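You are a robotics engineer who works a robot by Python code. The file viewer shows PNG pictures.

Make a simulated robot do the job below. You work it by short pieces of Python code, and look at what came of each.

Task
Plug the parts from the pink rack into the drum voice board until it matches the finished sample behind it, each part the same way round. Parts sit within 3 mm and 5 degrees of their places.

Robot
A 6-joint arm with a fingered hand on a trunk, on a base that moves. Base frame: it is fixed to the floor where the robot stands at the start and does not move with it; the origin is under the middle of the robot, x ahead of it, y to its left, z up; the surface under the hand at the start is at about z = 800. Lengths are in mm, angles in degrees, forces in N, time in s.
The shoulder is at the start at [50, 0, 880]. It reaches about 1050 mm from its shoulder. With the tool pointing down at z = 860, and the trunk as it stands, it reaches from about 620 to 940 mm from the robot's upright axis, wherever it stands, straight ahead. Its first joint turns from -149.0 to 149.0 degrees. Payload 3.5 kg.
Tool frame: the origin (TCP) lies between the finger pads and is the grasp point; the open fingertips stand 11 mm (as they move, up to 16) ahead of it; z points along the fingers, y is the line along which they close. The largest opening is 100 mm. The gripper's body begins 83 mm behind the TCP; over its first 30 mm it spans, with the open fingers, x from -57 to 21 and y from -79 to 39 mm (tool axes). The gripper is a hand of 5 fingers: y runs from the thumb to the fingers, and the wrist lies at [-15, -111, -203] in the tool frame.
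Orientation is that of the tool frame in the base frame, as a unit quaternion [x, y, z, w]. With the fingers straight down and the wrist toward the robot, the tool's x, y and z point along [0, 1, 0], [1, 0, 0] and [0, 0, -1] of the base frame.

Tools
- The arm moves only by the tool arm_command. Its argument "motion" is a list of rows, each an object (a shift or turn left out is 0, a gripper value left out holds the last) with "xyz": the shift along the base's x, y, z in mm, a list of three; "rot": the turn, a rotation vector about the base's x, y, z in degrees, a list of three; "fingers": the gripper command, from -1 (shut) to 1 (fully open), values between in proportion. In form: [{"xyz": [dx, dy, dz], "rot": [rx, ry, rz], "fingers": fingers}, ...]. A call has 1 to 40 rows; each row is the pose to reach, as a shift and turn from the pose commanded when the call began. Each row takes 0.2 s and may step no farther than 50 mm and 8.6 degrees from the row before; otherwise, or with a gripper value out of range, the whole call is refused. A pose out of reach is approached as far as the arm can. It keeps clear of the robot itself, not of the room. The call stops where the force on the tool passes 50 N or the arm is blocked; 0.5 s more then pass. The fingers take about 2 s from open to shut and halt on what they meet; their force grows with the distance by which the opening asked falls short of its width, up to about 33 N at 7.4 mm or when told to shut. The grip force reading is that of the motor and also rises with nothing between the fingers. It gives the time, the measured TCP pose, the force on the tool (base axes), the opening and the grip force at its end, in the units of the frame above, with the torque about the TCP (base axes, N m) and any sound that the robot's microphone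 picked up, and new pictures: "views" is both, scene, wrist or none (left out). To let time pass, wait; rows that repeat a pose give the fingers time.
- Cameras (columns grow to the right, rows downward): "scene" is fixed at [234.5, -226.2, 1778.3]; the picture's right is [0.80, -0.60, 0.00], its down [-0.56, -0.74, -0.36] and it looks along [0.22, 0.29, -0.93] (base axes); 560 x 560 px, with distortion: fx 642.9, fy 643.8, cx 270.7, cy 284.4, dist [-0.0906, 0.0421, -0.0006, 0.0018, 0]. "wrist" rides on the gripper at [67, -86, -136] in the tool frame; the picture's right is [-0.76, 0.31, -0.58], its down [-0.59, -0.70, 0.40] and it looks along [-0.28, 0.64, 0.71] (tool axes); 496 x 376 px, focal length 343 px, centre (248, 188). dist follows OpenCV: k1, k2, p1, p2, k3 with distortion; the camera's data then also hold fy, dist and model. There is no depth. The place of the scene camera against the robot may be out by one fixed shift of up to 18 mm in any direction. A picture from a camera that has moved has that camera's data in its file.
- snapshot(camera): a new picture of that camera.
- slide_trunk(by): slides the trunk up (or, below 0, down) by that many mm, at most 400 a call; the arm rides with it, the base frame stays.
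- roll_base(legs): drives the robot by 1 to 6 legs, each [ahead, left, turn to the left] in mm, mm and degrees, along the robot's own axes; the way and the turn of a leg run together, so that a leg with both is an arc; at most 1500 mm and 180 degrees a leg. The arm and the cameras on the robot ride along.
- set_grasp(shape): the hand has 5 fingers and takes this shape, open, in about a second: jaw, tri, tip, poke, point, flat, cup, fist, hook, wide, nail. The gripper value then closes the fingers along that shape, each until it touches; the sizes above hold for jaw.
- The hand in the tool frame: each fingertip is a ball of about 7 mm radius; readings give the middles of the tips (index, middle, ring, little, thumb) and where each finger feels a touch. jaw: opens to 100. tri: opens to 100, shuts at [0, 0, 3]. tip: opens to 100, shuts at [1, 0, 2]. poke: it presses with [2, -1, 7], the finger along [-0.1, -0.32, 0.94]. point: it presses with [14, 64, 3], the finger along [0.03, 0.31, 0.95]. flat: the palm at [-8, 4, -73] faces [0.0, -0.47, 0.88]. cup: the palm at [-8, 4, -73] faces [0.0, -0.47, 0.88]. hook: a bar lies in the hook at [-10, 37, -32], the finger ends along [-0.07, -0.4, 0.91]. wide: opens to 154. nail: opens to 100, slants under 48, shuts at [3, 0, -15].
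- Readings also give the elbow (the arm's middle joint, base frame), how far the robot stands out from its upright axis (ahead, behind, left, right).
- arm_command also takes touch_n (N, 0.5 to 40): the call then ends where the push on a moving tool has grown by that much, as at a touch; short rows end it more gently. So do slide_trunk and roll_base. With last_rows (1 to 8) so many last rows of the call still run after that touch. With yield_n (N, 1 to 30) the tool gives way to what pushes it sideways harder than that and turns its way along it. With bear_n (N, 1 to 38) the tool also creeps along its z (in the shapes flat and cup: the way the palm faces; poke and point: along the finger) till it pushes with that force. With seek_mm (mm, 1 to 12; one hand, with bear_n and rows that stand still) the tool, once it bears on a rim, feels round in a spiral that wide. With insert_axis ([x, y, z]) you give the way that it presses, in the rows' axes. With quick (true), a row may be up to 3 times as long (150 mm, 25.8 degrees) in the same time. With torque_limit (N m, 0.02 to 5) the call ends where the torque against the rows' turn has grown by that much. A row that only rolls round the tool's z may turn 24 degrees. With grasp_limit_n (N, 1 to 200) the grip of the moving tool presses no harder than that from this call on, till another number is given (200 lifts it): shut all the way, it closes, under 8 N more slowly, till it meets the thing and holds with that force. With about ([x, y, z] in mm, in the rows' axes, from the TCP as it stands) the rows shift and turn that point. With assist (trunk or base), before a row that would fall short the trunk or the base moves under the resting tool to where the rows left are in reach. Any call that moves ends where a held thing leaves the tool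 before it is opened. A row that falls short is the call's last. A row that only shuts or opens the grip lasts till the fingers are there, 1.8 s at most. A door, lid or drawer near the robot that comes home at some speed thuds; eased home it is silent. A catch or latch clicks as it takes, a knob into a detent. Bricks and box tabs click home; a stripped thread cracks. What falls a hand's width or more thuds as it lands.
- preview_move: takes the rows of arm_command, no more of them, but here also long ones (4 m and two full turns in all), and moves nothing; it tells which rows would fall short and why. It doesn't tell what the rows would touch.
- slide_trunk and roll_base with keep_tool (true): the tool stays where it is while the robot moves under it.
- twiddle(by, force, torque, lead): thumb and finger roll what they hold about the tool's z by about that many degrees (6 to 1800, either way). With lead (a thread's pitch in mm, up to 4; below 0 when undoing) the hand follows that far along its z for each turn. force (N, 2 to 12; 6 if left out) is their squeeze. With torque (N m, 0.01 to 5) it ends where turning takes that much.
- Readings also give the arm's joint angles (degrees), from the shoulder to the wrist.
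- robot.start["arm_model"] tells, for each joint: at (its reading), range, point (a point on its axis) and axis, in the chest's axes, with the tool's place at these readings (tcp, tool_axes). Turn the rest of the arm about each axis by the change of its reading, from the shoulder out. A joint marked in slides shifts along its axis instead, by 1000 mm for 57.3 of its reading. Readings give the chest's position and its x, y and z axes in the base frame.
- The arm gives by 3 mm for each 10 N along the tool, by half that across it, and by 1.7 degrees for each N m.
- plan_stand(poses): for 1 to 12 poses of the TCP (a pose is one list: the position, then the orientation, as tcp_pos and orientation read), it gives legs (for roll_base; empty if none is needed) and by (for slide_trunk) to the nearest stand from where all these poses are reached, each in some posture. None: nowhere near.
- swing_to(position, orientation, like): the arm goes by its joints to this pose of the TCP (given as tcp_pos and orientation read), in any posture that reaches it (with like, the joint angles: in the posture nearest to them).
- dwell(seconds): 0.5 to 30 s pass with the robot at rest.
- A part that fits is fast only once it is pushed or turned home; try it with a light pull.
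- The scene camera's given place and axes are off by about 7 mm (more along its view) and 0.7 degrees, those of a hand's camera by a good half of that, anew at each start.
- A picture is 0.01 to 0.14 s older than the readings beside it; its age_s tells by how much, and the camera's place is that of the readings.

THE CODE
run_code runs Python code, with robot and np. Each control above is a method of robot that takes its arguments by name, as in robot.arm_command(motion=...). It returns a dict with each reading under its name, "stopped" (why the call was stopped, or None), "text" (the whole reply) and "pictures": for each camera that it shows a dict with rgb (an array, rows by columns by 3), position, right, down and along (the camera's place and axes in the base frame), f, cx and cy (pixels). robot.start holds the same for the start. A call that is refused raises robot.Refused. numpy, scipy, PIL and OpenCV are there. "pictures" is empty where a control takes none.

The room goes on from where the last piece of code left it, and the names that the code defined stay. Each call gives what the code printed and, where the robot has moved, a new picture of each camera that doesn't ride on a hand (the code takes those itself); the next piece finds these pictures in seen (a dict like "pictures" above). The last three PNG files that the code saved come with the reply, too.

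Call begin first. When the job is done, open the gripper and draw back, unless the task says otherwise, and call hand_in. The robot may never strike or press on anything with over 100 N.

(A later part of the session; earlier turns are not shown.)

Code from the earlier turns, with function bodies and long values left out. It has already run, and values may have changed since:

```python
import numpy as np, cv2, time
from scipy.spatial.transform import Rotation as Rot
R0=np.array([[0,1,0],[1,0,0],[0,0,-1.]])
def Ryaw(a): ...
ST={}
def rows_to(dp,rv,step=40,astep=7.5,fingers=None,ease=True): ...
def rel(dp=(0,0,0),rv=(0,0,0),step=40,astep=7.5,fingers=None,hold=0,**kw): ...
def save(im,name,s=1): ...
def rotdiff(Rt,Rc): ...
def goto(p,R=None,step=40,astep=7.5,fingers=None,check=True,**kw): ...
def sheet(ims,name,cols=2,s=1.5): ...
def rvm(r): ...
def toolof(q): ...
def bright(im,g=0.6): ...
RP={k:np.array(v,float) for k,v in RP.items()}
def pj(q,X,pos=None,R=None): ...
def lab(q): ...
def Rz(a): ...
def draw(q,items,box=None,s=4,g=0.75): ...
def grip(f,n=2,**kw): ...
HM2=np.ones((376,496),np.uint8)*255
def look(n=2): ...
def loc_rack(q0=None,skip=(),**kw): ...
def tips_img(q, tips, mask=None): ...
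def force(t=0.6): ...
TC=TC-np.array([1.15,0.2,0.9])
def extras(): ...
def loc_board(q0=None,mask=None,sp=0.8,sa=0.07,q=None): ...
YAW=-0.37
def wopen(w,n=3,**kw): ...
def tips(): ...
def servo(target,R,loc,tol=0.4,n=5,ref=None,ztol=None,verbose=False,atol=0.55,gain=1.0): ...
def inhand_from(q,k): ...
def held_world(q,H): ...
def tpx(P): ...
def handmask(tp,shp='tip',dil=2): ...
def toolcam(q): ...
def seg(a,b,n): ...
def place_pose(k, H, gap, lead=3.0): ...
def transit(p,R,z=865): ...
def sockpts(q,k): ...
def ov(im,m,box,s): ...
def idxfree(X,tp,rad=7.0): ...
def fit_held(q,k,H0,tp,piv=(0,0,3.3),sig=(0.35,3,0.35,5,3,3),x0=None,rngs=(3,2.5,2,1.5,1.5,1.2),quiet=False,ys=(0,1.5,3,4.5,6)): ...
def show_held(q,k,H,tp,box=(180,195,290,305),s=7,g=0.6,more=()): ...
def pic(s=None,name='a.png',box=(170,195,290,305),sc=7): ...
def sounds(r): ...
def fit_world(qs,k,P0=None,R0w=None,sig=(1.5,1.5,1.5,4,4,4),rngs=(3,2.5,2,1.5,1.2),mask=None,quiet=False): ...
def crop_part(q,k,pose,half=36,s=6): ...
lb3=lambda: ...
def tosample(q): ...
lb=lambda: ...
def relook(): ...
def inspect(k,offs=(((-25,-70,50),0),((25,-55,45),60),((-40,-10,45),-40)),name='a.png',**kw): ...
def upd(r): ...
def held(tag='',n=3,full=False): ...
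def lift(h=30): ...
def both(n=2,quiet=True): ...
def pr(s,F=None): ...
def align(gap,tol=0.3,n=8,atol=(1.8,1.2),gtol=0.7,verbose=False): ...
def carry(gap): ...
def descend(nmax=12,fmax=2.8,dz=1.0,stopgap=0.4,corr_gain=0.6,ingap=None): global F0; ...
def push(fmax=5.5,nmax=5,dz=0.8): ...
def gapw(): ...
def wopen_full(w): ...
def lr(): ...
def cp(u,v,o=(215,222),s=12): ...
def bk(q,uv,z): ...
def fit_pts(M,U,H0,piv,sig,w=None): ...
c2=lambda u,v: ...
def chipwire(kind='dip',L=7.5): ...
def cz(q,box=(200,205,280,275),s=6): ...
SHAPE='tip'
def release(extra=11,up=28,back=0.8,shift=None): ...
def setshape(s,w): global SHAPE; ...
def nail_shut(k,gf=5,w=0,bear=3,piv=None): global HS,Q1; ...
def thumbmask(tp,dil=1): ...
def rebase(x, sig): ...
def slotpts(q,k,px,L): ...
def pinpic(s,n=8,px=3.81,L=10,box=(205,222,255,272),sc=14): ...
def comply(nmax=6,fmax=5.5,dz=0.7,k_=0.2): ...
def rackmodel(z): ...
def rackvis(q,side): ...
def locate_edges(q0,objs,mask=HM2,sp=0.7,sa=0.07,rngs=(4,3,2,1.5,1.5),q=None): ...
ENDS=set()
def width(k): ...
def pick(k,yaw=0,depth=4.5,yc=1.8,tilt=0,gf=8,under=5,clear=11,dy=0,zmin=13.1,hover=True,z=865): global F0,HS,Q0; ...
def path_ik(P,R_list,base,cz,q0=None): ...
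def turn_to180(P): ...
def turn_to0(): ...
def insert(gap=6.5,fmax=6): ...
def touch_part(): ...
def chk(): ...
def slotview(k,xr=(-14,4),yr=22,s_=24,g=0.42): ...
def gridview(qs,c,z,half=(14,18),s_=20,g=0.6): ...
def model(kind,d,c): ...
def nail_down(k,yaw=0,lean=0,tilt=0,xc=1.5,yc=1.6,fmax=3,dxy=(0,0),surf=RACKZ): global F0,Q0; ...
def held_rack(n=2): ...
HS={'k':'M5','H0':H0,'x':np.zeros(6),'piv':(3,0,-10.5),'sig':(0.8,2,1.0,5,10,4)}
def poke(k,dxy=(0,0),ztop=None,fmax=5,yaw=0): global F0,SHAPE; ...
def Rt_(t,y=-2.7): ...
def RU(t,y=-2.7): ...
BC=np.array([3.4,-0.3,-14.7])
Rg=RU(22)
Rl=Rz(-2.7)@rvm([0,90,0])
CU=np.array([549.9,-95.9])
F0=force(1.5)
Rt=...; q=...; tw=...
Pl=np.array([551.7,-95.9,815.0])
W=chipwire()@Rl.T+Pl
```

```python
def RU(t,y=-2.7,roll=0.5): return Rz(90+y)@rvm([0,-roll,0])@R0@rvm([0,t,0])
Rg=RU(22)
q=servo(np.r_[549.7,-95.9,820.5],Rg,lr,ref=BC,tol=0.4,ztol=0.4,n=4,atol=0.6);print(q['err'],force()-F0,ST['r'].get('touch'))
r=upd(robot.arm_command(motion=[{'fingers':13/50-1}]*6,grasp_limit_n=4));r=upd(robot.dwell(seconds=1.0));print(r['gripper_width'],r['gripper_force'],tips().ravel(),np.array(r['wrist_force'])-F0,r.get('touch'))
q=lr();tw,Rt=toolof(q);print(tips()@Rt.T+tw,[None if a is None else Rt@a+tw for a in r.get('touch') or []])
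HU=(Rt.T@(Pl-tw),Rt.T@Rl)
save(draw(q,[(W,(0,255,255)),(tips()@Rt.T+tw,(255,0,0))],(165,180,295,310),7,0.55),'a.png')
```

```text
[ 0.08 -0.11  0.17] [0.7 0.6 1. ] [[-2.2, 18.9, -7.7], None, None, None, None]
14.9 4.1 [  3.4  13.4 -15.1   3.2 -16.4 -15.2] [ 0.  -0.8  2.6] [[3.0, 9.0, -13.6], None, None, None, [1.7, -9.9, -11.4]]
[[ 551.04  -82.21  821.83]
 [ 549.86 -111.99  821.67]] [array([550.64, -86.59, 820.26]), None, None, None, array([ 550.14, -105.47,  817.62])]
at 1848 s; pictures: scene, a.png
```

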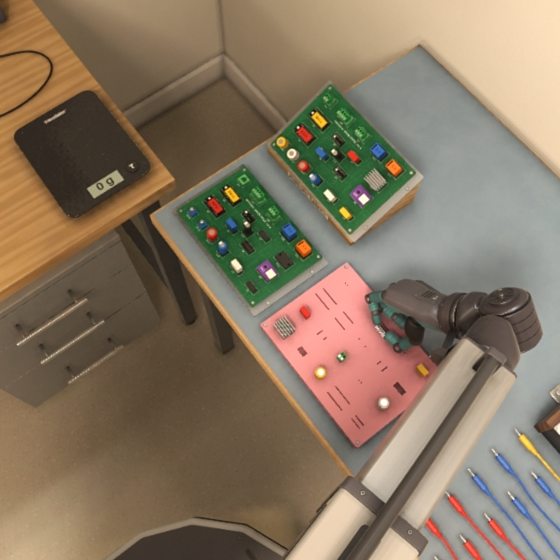

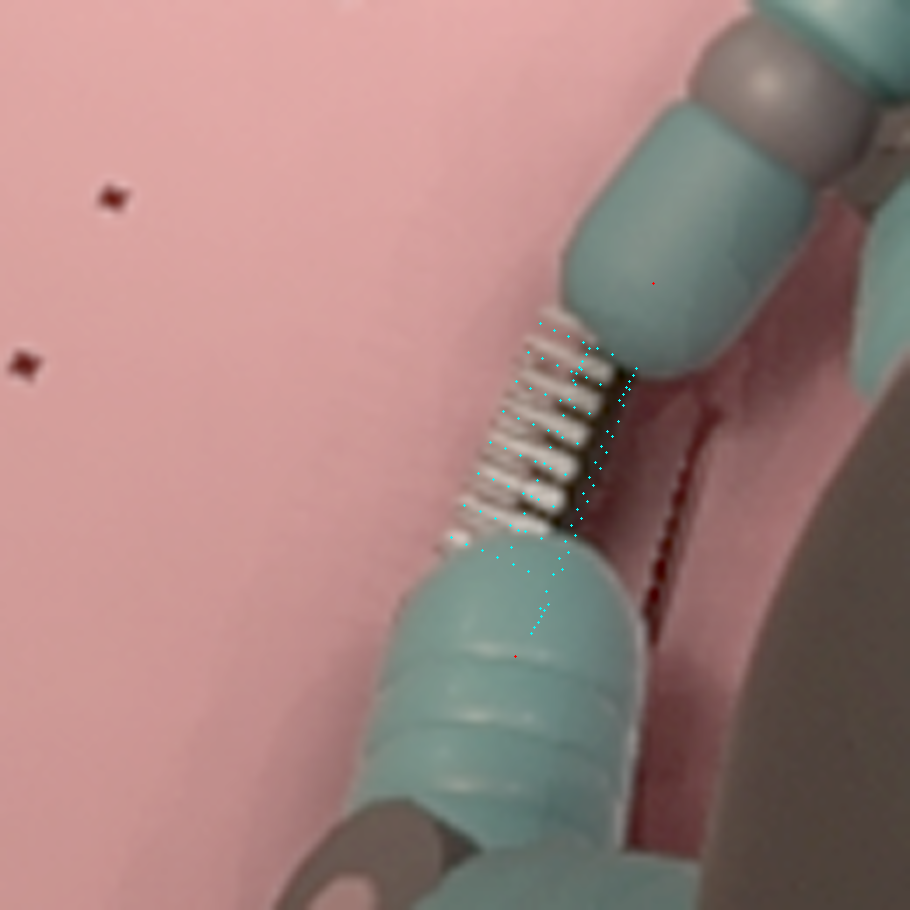

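```python
r=upd(robot.arm_command(motion=[{'fingers':8/50-1}]*3,grasp_limit_n=4))
r=rel((0,0,4.5),step=5);F=force(1.0)-F0;print(F,ST['r']['gripper_width'],ST['r']['gripper_force'],ST['r'].get('touch'))
def heldU(H=None,box=(185,215,275,305)):
    q=look(3);H=H or HU;return q,draw(toolcam(q),[(chipwire()@H[1].T+H[0],(0,255,255))],box,8,0.5)
q,im=heldU();upd(robot.dwell(seconds=3));q,im2=heldU();print(ST['r']['gripper_width'],ST['r'].get('touch'))
save(np.hstack([im,draw(q,[],(185,215,275,305),8,0.5)]),'a.png')
```

```text
[ 0.5 -0.3  0.1] 14.5 3.9 [[2.7, 8.9, -14.1], None, None, None, [3.5, -11.2, -9.4]]
14.0 [[2.9, 9.4, -13.4], None, None, None, [3.3, -10.3, -8.5]]
at 1854 s; pictures: scene, a.png
```

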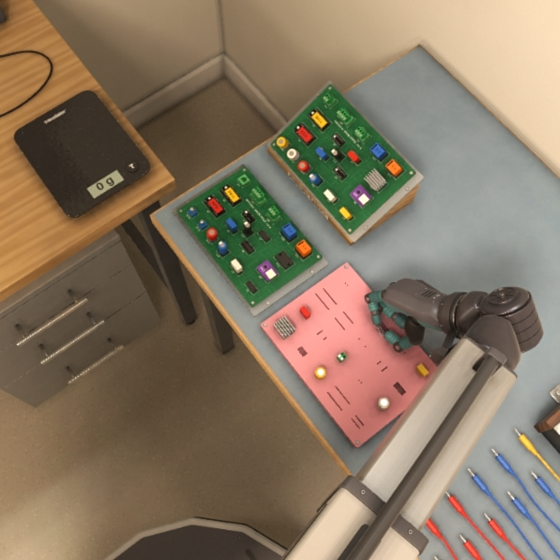

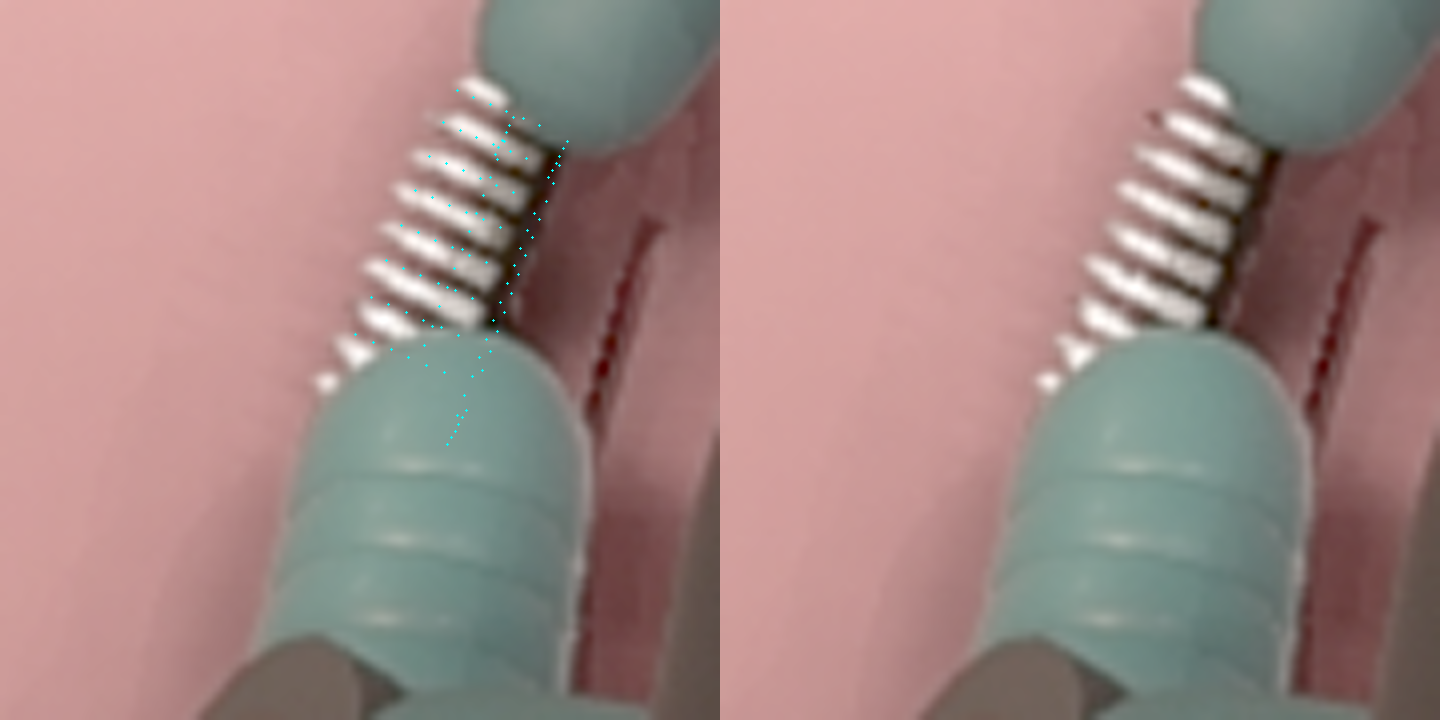

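```python
def moveBC(P,R,step=10,astep=4,**kw):
    a=ST['R']@BC;cur=ST['p']+a;rv=rotdiff(R,ST['R']);dp=np.array(P)-cur
    n=int(max(1,np.ceil(np.linalg.norm(dp)/step),np.ceil(np.linalg.norm(rv)/astep)))
    rows=[{'xyz':list(map(float,dp*s+a-rvm(rv*s)@a)),'rot':list(map(float,rv*s))} for s in np.arange(1,n+1)/n]
    t=robot.preview_move(motion=rows)['text']
    if not t.startswith('every row'): raise RuntimeError(t[:400])
    r=upd(robot.arm_command(motion=rows,**kw))
    if r['stopped']: print('STOPPED',r['stopped'])
    return r
off=(ST['p']+ST['R']@BC)-(lambda t:t[0]+t[1]@BC)(toolof(lr()));print('off',off)
moveBC(np.array([540,-100,829])+off,RU(10));chk()
moveBC(np.array([505,-114,829])+off,RU(-25));chk();print(ST['r']['gripper_width'])
moveBC(np.array([502,-114,828])+off,RU(-53));chk();print(ST['r']['gripper_width'],ST['r'].get('touch'),force()-F0)
q,im=heldU();save(np.hstack([im,cv2.resize(bright(q['rgb'],0.7),(950,720))]),'a.png')
```

```text
off [0.89 0.65 1.  ]
13.9
Traceback (most recent call last):
  File "code160", line 13, in <module>
    moveBC(np.array([502,-114,828])+off,RU(-53));chk();print(ST['r']['gripper_width'],ST['r'].get('touch'),force()-F0)
    ~~~~~~^^^^^^^^^^^^^^^^^^^^^^^^^^^^^^^^^^^^^^
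  File "code160", line 6, in moveBC
    if not t.startswith('every row'): raise RuntimeError(t[:400])
                                      ^^^^^^^^^^^^^^^^^^^^^^^^^^^
RuntimeError: would fall short: row 5, 6, 7 (row 5: joint 3 at its end (1 is at the shoulder); short by 2.0 mm and 4.0 degrees; the last pose is in reach with the trunk moved by -550.0 mm; with assist the robot looks for a place from which the rows are in reach)
fingertips at the last pose, as now bent (base frame): [[505.0, -100.0, 830.0], [486.0, -128.0, 856.0], [489.0, -132.0, 872.0], [489.0, -130.0, 884.0],
at 1858 s; pictures: scene
```

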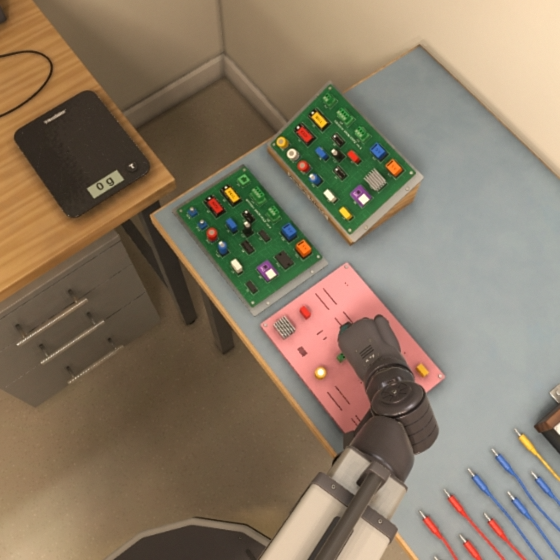

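```python
for P in([515,-114],[525,-114],[534,-114],[515,-69],[525,-69],[534,-69]):
    for t in(-53,):
        R_=RU(t);tg=np.r_[P,818]+off-R_@BC
        print(P,t,robot.preview_move(motion=rows_to(tg-ST['p'],rotdiff(R_,ST['R'])))['text'][:110].replace('\n','|'),'cam',tg+R_@TC)
q=lr();save(bright(q['rgb'],0.7),'a.png',2)
```

```text
[515, -114] -53 every row is in reach|fingertips at the last pose, as now bent (base frame): [[518.0, -100.0, 820.0], [499.0,  cam [ 378.25 -190.33  844.85]
[525, -114] -53 every row is in reach|fingertips at the last pose, as now bent (base frame): [[528.0, -100.0, 820.0], [509.0,  cam [ 388.25 -190.33  844.85]
[534, -114] -53 every row is in reach|fingertips at the last pose, as now bent (base frame): [[537.0, -100.0, 820.0], [518.0,  cam [ 397.25 -190.33  844.85]
[515, -69] -53 every row is in reach|fingertips at the last pose, as now bent (base frame): [[518.0, -55.0, 820.0], [499.0, - cam [ 378.25 -145.33  844.85]
[525, -69] -53 every row is in reach|fingertips at the last pose, as now bent (base frame): [[528.0, -55.0, 820.0], [509.0, - cam [ 388.25 -145.33  844.85]
[534, -69] -53 every row is in reach|fingertips at the last pose, as now bent (base frame): [[537.0, -55.0, 820.0], [518.0, - cam [ 397.25 -145.33  844.85]
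at 1859 s; pictures: scene, a.png
```

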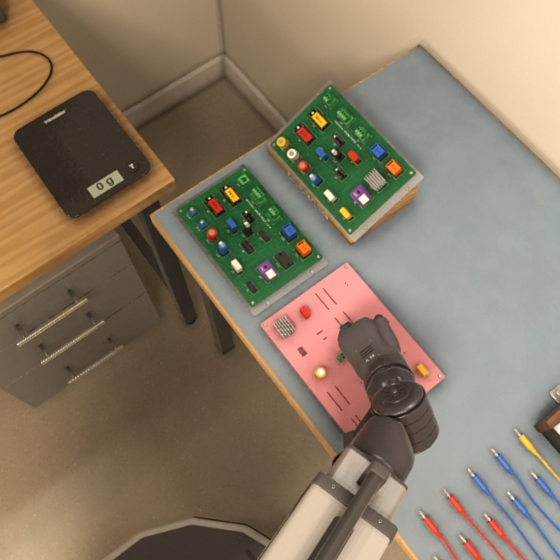

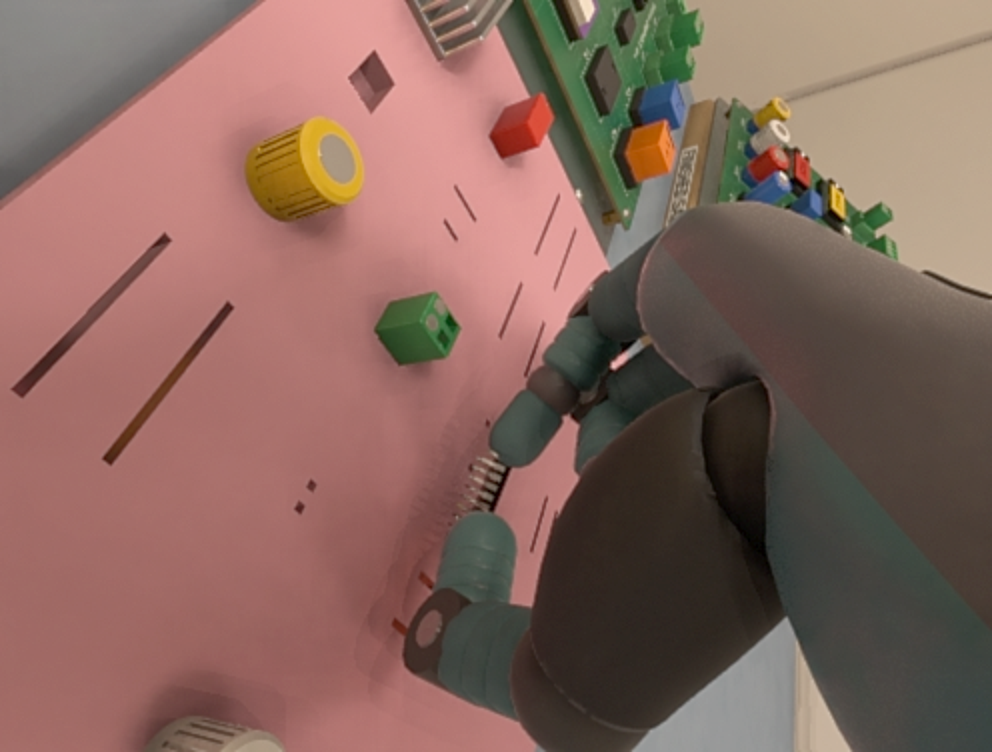

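```python
moveBC(np.array([520,-114,829])+off,RU(-35));chk()
moveBC(np.array([520,-114,827])+off,RU(-53));chk();print(ST['r']['gripper_width'],ST['r'].get('touch'))
F0=force(1.5);T=[]
for i in range(12):
    rel((0,0,-2.0 if i<2 else -0.8));F=force(0.8)-F0;tch=ST['r'].get('touch');bc=ST['p']+ST['R']@BC-off
    print(bc,F,ST['r']['gripper_width'],tch and [None if a is None else (ST['R']@a+ST['p']-off).round(1) for a in tch])
    if i in(1,4): T.append(draw(look(2),[],(185,215,275,305),6,0.5))
    if F[2]>1.8 or not tch or bc[2]<818.5: break
T.append(draw(look(2),[],(185,215,275,305),6,0.5));save(np.hstack(T),'a.png')
```

```text
13.8 [[3.1, 8.3, -13.0], None, None, None, [1.9, -9.9, -9.0]]
[ 520.55 -114.96  825.09] [ 0.6 -0.8 -0.3] 13.8 [array([ 523.5, -106. ,  824.9]), None, None, None, array([ 525.6, -125.2,  823.3])]
[ 520.65 -112.86  823.39] [-0.4 -1.7 -0.1] 13.8 [array([ 522.5, -104.4,  822.3]), None, None, None, array([ 526.1, -123. ,  820.6])]
[ 520.65 -112.76  823.39] [ 0.2 -1.5  0.6] 13.8 [array([ 522.7, -103.2,  823.2]), None, None, None, array([ 525.7, -122.4,  820.7])]
[ 519.85 -114.36  821.09] [ 0.8 -0.7  0.4] 13.8 [array([ 521.5, -105.3,  819.9]), None, None, None, array([ 524.7, -124.5,  818.3])]
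[ 519.75 -114.36  821.09] [ 0.  -0.8 -0.1] 13.8 [array([ 521.7, -105.1,  820.8]), None, None, None, array([ 524.1, -124.2,  818.7])]
[ 520.35 -113.76  820.29] [ 0.9 -1.6  1.4] 14.0 [array([ 522.2, -103.8,  819.5]), None, None, None, array([ 525.6, -124.2,  819. ])]
[ 519.95 -113.56  819.79] [-0.6 -1.1  1.8] 14.0 [array([ 521.7, -103.7,  818.9]), None, None, None, array([ 525.6, -124.4,  818.3])]
[ 518.75 -114.36  818.99] [-1.2 -0.5  1.9] 14.1 [array([ 520.8, -104.2,  818.9]), None, None, None, array([ 524.3, -124.2,  816.3])]
at 1874 s; pictures: scene, a.png
```

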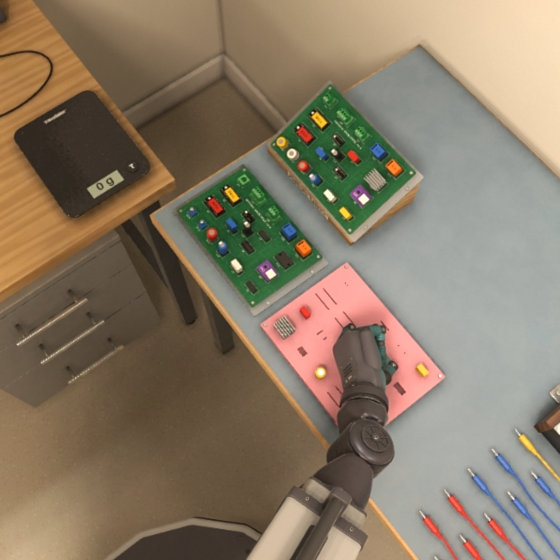

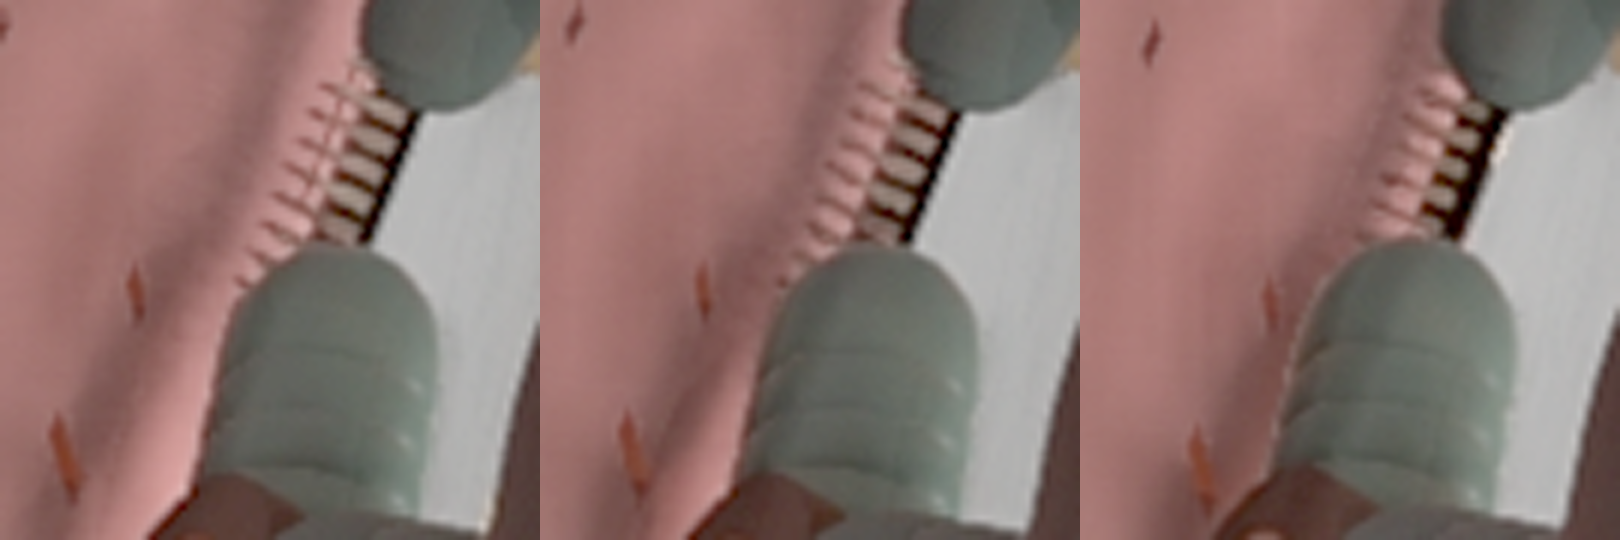

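```python
rel((0,0,0.4))
r=upd(robot.arm_command(motion=[{'fingers':w/50-1} for w in (12,12,15,15,18,18,21,21,24,24,28,28,28,28)],grasp_limit_n=4));print(gapw(),r.get('touch'),force()-F0)
im=draw(look(2),[],(185,215,275,305),6,0.5)
rel((0,0,22),step=6);moveBC(np.array([526,-114,842])+off,RU(0),step=15,astep=6)
q=lr();u=pj(q,np.array([[526,-114,815.]]))[0].astype(int);save(np.hstack([im,draw(q,[],(u[0]-45,u[1]-45,u[0]+45,u[1]+45),6,0.55)]),'a.png')
```

```text
28.20722686934075 None [ 0.5 -0.6 -1.3]
at 1883 s; pictures: scene, a.png
```

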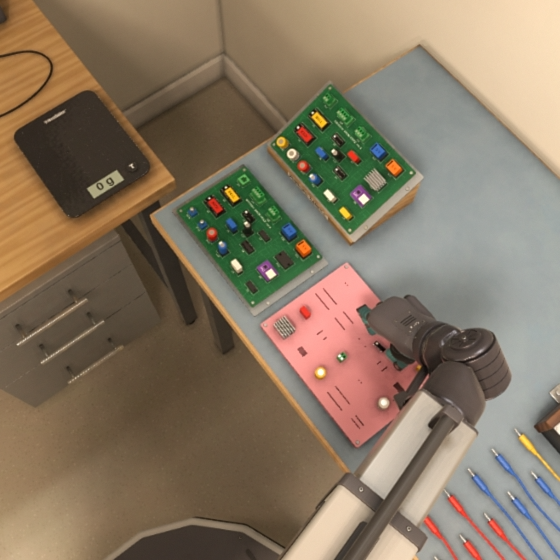

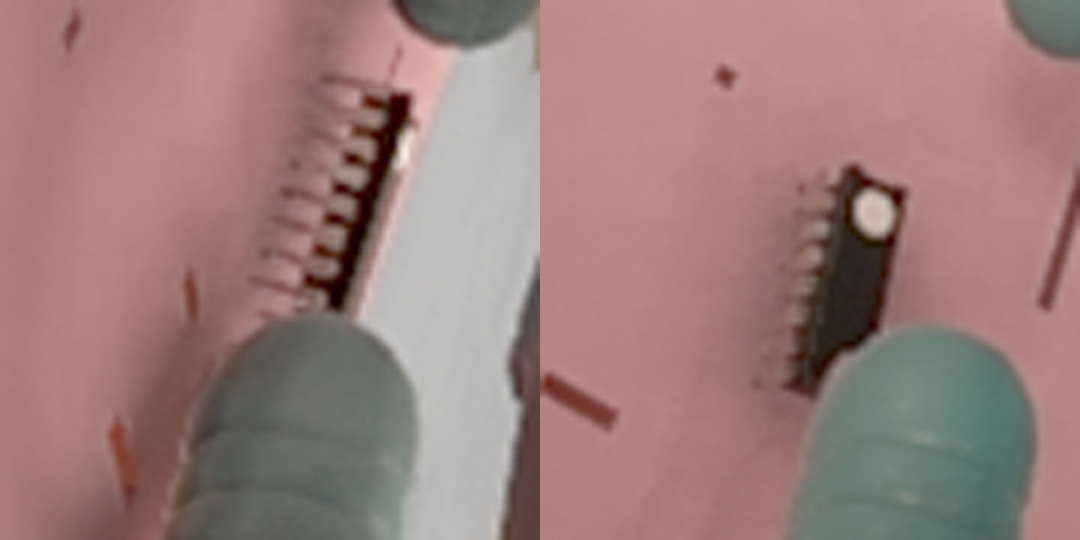

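```python
goto([526,-118,850],Ryaw(90),step=20);setshape('tip',29)
qs=[]
for p,a in(([532,-120,838],90),([528,-128,840],50),([538,-116,838],115)):
    goto(p,Ryaw(a),step=20);qs.append(lr())
mk=HM2&handmask(tips(),SHAPE,4)
sheet([gridview([q],(525,-114),819.2,half=(9,14),s_=18,g=0.55) for q in qs],'b.png',3,1)
print(robot.preview_move(motion=rows_to(np.array([468,144,824])-ST['p'],rotdiff(Ryaw(90),ST['R'])))['text'][:100])
```

```text
every row is in reach
fingertips at the last pose, as now bent (base frame): [[468.0, 165.0, 819.0],
at 1893 s; pictures: scene, b.png
```

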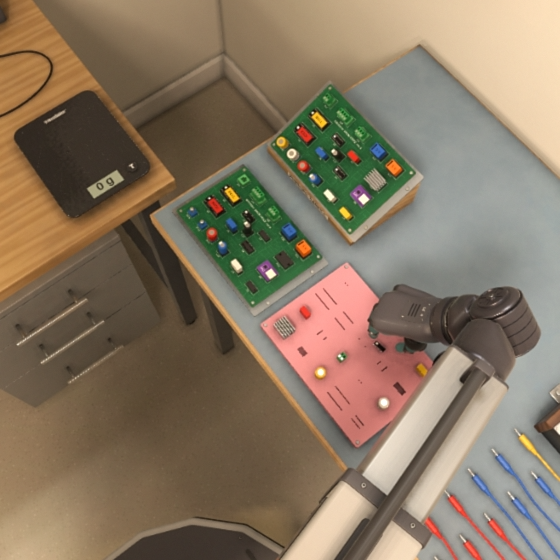

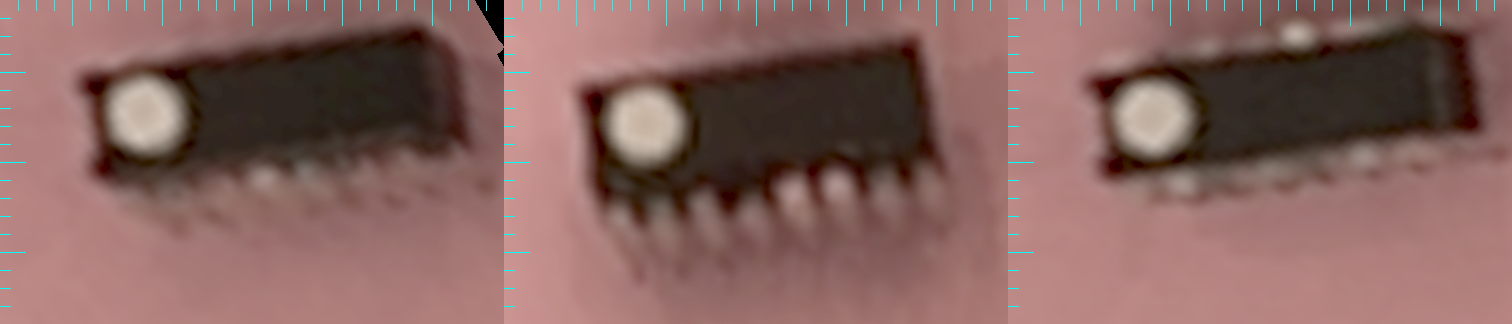

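```python
pose,x=fit_world(qs,'U4',np.array([528.4,-114.1,819.2]),Rz(7.9),sig=(1,1,1,0.01,0.01,3),mask=mk,rngs=(2,1.5,1.2))
RP['U4']=np.r_[pose[0],7.9+x[5]];print(RP['U4']);ENDS.add('U4')
T=[crop_part(q,'U4',pose,28,7) for q in qs];sheet(T,'b.png',3,1)
im=pick('U4',yaw=90+RP['U4'][3]-YAW,depth=3,yc=0.8,gf=5,under=7,clear=9,dy=0.5,zmin=13.2,z=845);save(im,'a.png');print(touch_part())
```

```text
placed U4 offset [ 0.06  0.43 -0.98] turn [ 0.   0.  -0.4] sd [0.2 0.1 0.2 0.  0.  1.1] 55 0.11
[ 528.46 -113.67  818.22    7.5 ]
err [-0.88 -0.52 -0.1 ] H0 [0.07 1.2  5.78] F [-0.6 -0.1  0.7]
grip 13.9 5.2 [  0.8  15.8   3.6   0.2 -13.8   2.9] [-0.6 -1.6  2.8]
held U4 x [ 0.38  0.03  0.2   1.61  0.81 -0.01] sd [0.2  0.4  0.33 2.9  2.2  1.54] n 27 med 0.09 score 25.2
[array([-0.8, 10.2,  0.3]), None, None, None, array([ -0.3, -10.3,  -0.5])]
at 1908 s; pictures: scene, b.png, a.png
```

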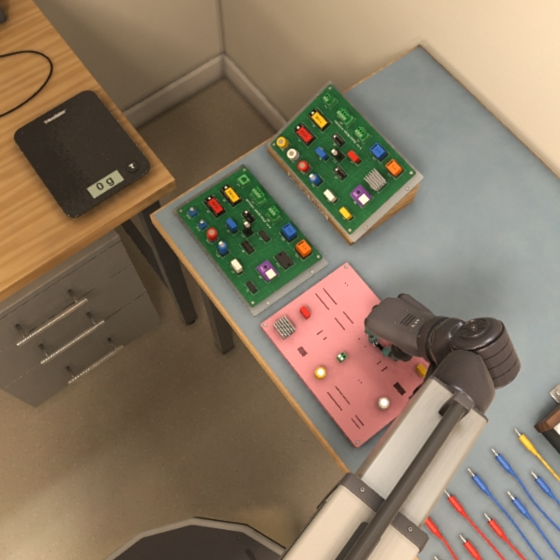

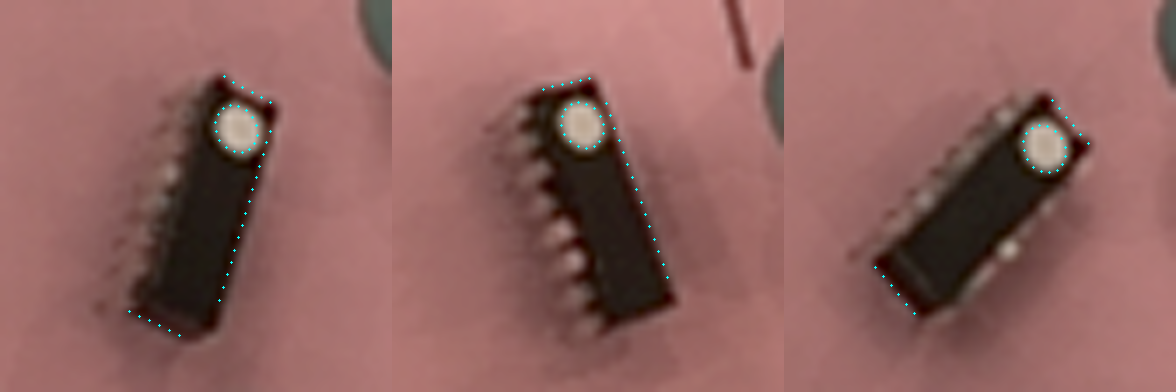

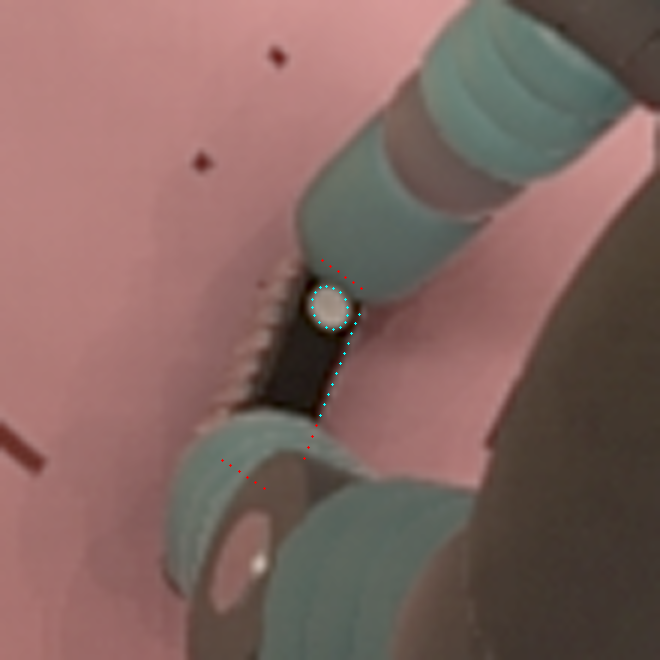

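```python
r=rel((0,0,4),step=4);F=force(1.0)-F0;print(F,ST['r']['gripper_width'],ST['r']['gripper_force'],touch_part())
HS['sig']=(0.6,1.5,0.8,4,5,3);HS['piv']=(0,1.2,5.8)
T=[]
for i in range(3):
    T.append(held('g'));print(HS['H'][0],touch_part(),ST['r']['gripper_width'],ST['r']['gripper_force']);upd(robot.dwell(seconds=4))
save(np.hstack([T[0],T[2]]),'a.png')
```

```text
[-0.4 -1.3  1.1] 11.7 0.2 None
held U4 x [ 1.5   0.69  1.37  5.85 -0.2  -6.96] sd [0.3  0.46 0.67 3.29 3.35 1.84] n 18 med 0.12 score 11.8
[1.56 1.88 7.15] None 11.6 0.1
held U4 x [ 1.5   0.69  1.37  5.5  -0.71 -6.73] sd [0.3  0.46 0.67 3.35 3.63 1.84] n 17 med 0.12 score 10.9
[1.57 1.88 7.15] None 11.6 0.0
held U4 x [ 1.5   0.68  1.37  5.83 -0.22 -6.92] sd [0.3  0.46 0.67 3.28 3.33 1.84] n 18 med 0.11 score 11.9
[1.57 1.87 7.15] None 11.6 0.0
at 1923 s; pictures: scene, a.png
```

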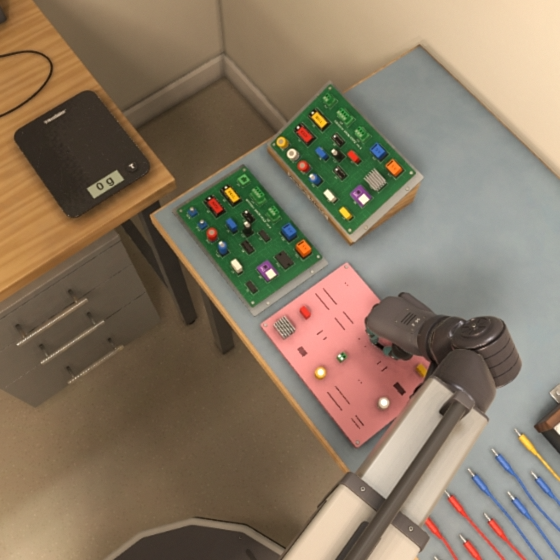

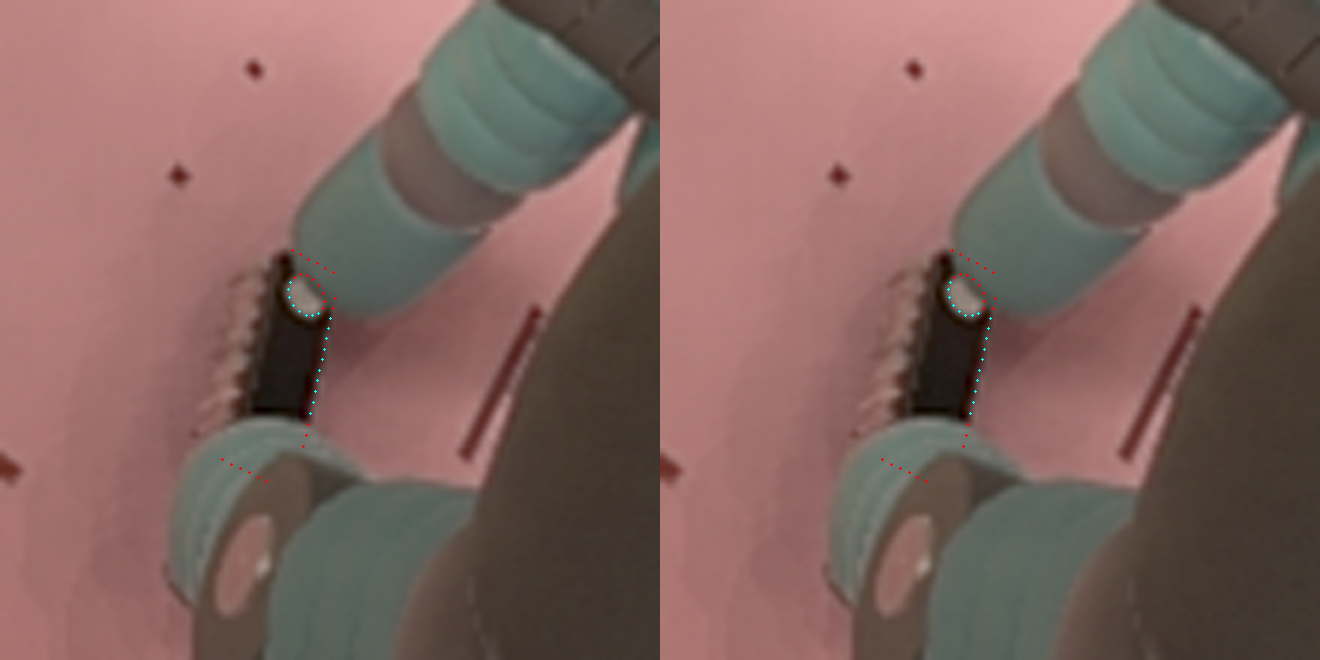

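```python
wopen_full(28);rel((0,0,14),step=6)
goto([532,-120,845],Ryaw(90),step=15);setshape('nail',17)
q=look(3);qc=toolcam(q);print(ST['r']['fingertips'])
im=draw(qc,[(np.array(ST['r']['fingertips']),(255,0,0))],(170,130,330,330),5,0.55)
# guide lines in the plane of the index finger
t0=tips()[0]
for al,col in((30,(255,255,0)),(45,(0,255,255)),(60,(255,0,255))):
    for xx in(0,):
        X=t0+np.outer(np.arange(2,30,2),[0.1,np.cos(np.radians(al)),-np.sin(np.radians(al))])
        for u in pj(qc,X): cv2.circle(im,(int((u[0]-170+.5)*5),int((u[1]-130+.5)*5)),2,col,-1)
save(im,'a.png')
```

```text
[[3.4, 15.6, -14.7], [-8.6, -12.2, -31.7], [-23.2, -15.6, -41.1], [-31.9, -16.3, -48.1], [3.2, -16.2, -14.8]]
at 1935 s; pictures: scene, a.png
```

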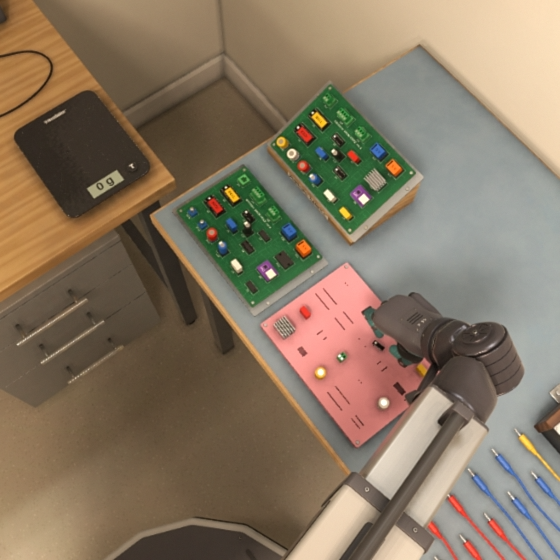

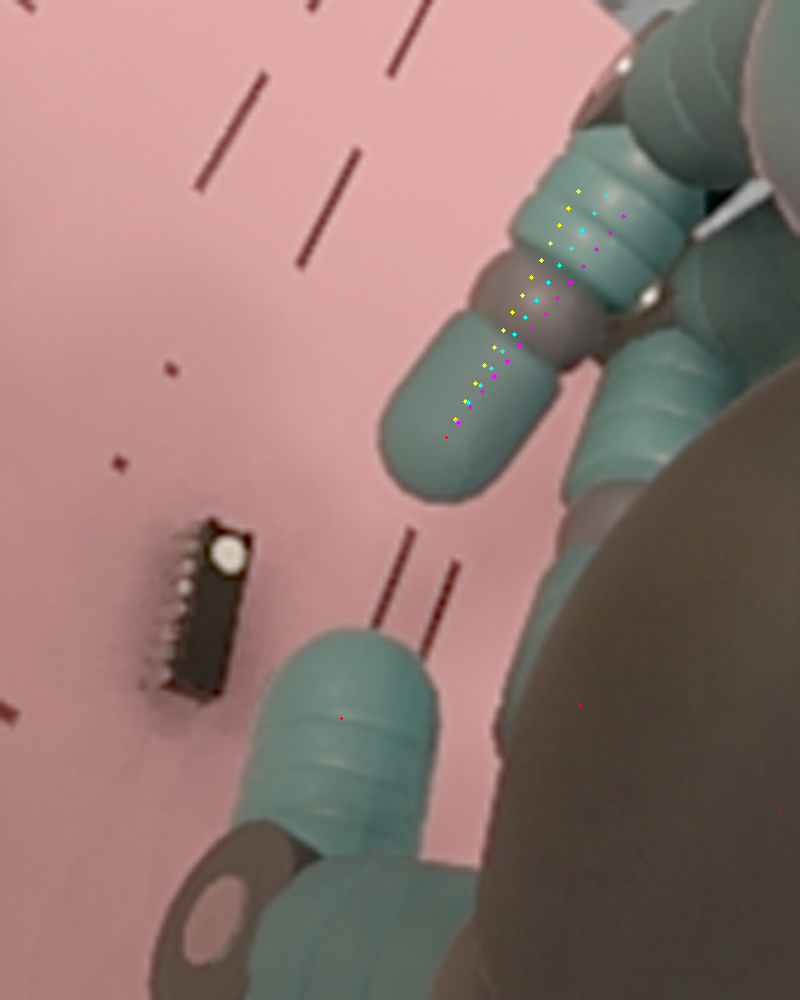

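```python
wopen_full(27);qs=[]
for p,a in(([532,-120,826],95),([528,-128,826],55)):
    goto(p,Ryaw(a),step=15);qs.append(lr())
mk=HM2&handmask(tips(),SHAPE,4)
sheet([gridview([q],(527,-114),818.3,half=(9,14),s_=18,g=0.55) for q in qs],'b.png',2,1)
pose,x=fit_world(qs,'U4',np.array([527,-113.5,818.3]),Rz(14),sig=(2,2,0.5,0.01,0.01,5),mask=mk,rngs=(4,3,2,1.5,1.2))
print(pose[0],14+x[5]);sheet([crop_part(q,'U4',pose,28,7) for q in qs],'a.png',2,1)
```

```text
placed U4 offset [-0.9  -0.53 -0.05] turn [-0.   0.  -0.1] sd [0.5 0.2 0.5 0.  0.  3. ] 15 0.31
[ 526.1  -114.03  818.25] 13.868945046360647
at 1939 s; pictures: scene, b.png, a.png
```

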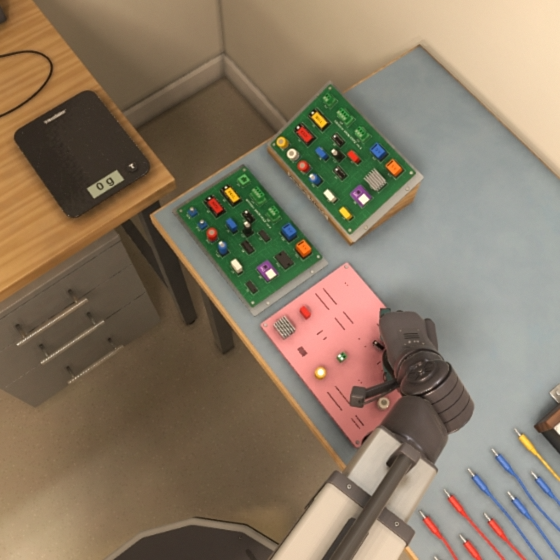

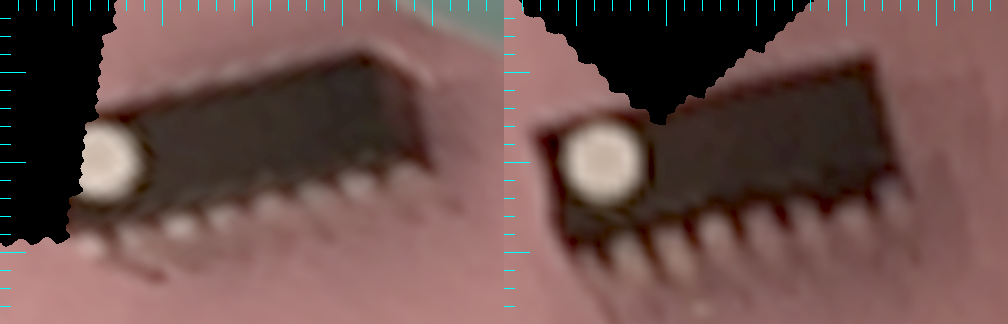

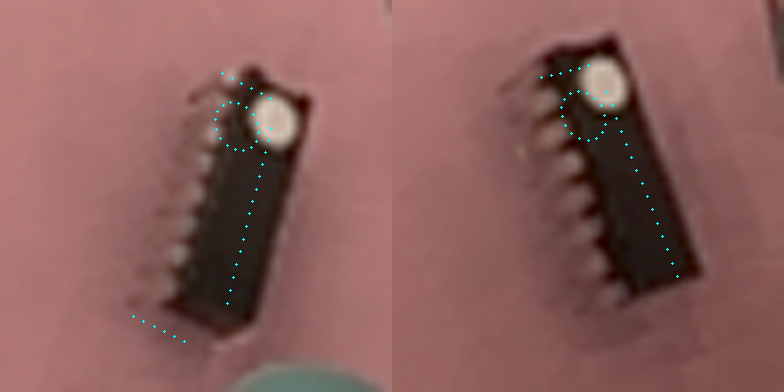

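```python
pose,x=fit_world(qs,'U4',np.array([528.35,-111.5,818.3]),Rz(12.2),sig=(0.7,0.7,0.5,0.01,0.01,2),mask=np.full_like(HM2,255),rngs=(1.5,1.2))
RP['U4']=np.r_[pose[0],12.2+x[5]];print(RP['U4'])
Rg=RU(0,RP['U4'][3],roll=1.0);CU=RP['U4'][:2].copy();BC=np.array([3.2,-0.6,-14.7])
goto(np.r_[CU,836]-Rg@BC,Rg,step=12)
q=servo(np.r_[CU,828.5],Rg,lr,ref=BC,tol=0.6,ztol=1.0,n=3);F0=force(1.5)
q=servo(np.r_[CU,822],Rg,lr,ref=BC,tol=0.4,n=4,atol=0.8);print(q['err'],force()-F0,ST['r'].get('touch'))
for i in range(9):
    tw,Rt=toolof(q);e=CU-(tw+Rt@BC)[:2]
    rel(np.r_[0.6*e,-0.7]);F=force(0.8)-F0;tch=ST['r'].get('touch');q=lr();tw,Rt=toolof(q);print(tw+Rt@BC,F,tch)
    if F[2]>1.2 and tch: break
H0=inhand_from(q,'U4');print(H0[0])
r=upd(robot.arm_command(motion=[{'fingers':13/50-1}]*6,grasp_limit_n=5));r=upd(robot.dwell(seconds=1.0));print(r['gripper_width'],r['gripper_force'],tips().ravel(),np.array(r['wrist_force'])-F0)
HS={'k':'U4','H0':H0,'x':np.zeros(6),'piv':H0[0].copy(),'sig':(0.6,1.5,0.8,4,5,3)}
im=held('g',full=True);print(HS['H'][0],touch_part());save(im,'a.png')
```

```text
placed U4 offset [ 0.12  0.11 -0.34] turn [0.  0.  0.3] sd [0.1 0.1 0.2 0.  0.  0.5] 80 0.1
[ 528.47 -111.39  817.96   12.49]
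[-0.22 -0.01  0.59] [ 1.3 -0.1  1.1] None
[ 528.47 -111.07  821.33] [ 0.5 -0.1 -0.4] None
[ 528.21 -111.73  821.19] [-0.2 -0.4 -0.3] None
[ 528.45 -111.4   819.96] [-0.1 -0.4  0.8] [[6.3, 19.7, -4.5], None, None, None, None]
[ 528.23 -112.26  820.22] [ 0.1 -0.4  0.3] None
[ 528.21 -112.26  820.2 ] [-0.2  0.2  0.7] None
[ 528.14 -111.65  819.76] [-0.6 -0.6  4.5] [[6.2, 19.8, -6.3], None, None, None, None]
[  2.82  -0.45 -12.89]
14.8 5.2 [  4.1  14.7 -13.5   3.1 -15.9 -14.7] [1.2 1.  4. ]
held U4 x [ 0.26  1.62  0.31  0.49 -0.56 -1.23] sd [0.32 0.5  0.64 3.2  2.91 1.71] n 23 med 0.07 score 21.7
[  3.08   1.17 -12.58] [array([-1.2, 10.7, -2.6]), None, None, None, array([  0.8, -11.2,   1.3])]
at 1961 s; pictures: scene, a.png
```

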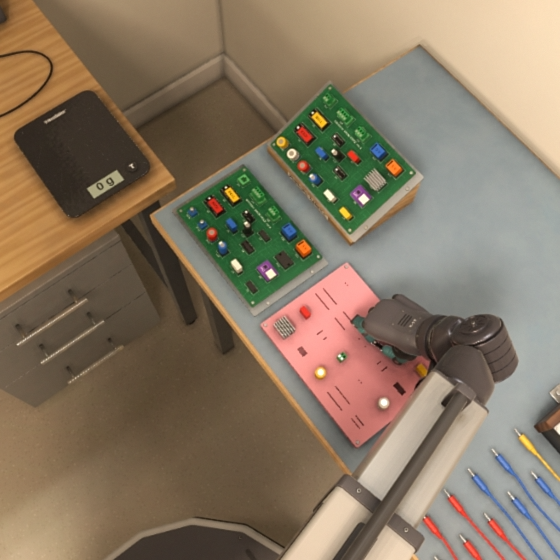

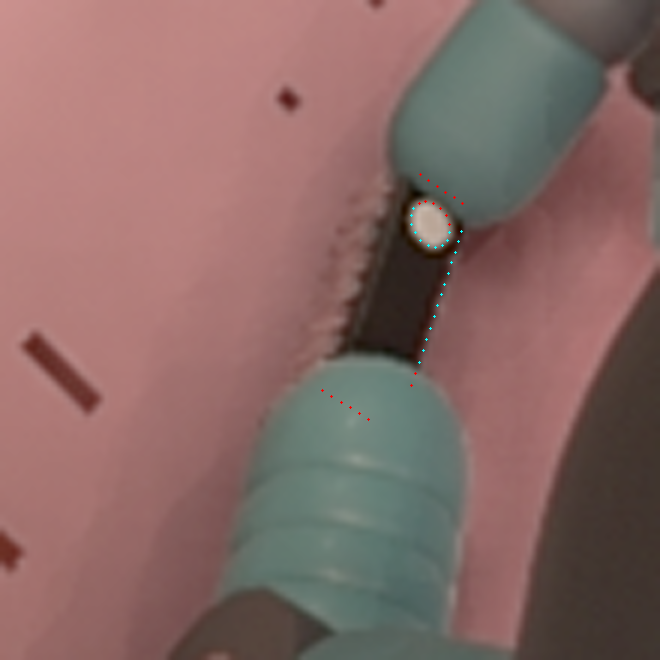

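```python
r=upd(robot.arm_command(motion=[{'fingers':9/50-1}]*3,grasp_limit_n=5))
r=rel((0,0,5.5),step=6);F=force(1.0)-F0;print(F,ST['r']['gripper_width'],ST['r']['gripper_force'],touch_part())
T=[]
for i in range(3):
    T.append(held('g'));print(HS['H'][0],touch_part(),ST['r']['gripper_width'],ST['r']['gripper_force']);upd(robot.dwell(seconds=4))
save(np.hstack([T[0],T[2]]),'a.png')
```

```text
[-0.2 -0.4  0.2] 14.3 4.9 [array([0.4, 8.5, 1. ]), None, None, None, array([ -0. , -10.8,   0. ])]
held U4 x [ 0.86  1.19  0.91  0.05  0.37 -0.19] sd [0.31 0.49 0.64 3.23 2.83 1.7 ] n 22 med 0.04 score 20.5
[  3.68   0.74 -11.99] [array([-0.4,  9.4,  1.1]), None, None, None, array([-1.3, -9.9,  0.6])] 14.4 5.2
held U4 x [ 0.85  0.67  0.96 -5.18  0.25  2.79] sd [0.32 0.48 0.64 2.88 2.99 1.59] n 25 med 0.09 score 21.7
[  3.67   0.22 -11.93] [array([0.4, 8.7, 2. ]), None, None, None, array([  1.8, -10.2,  -3.1])] 13.6 5.2
held U4 x [ 0.85  0.66  0.96 -5.19  0.3   2.79] sd [0.32 0.48 0.64 2.87 2.98 1.58] n 25 med 0.09 score 21.8
[  3.67   0.21 -11.93] [array([-0. ,  9. ,  1.2]), None, None, None, array([  0.5, -10.5,  -2.5])] 13.6 5.2
at 1977 s; pictures: scene, a.png
```

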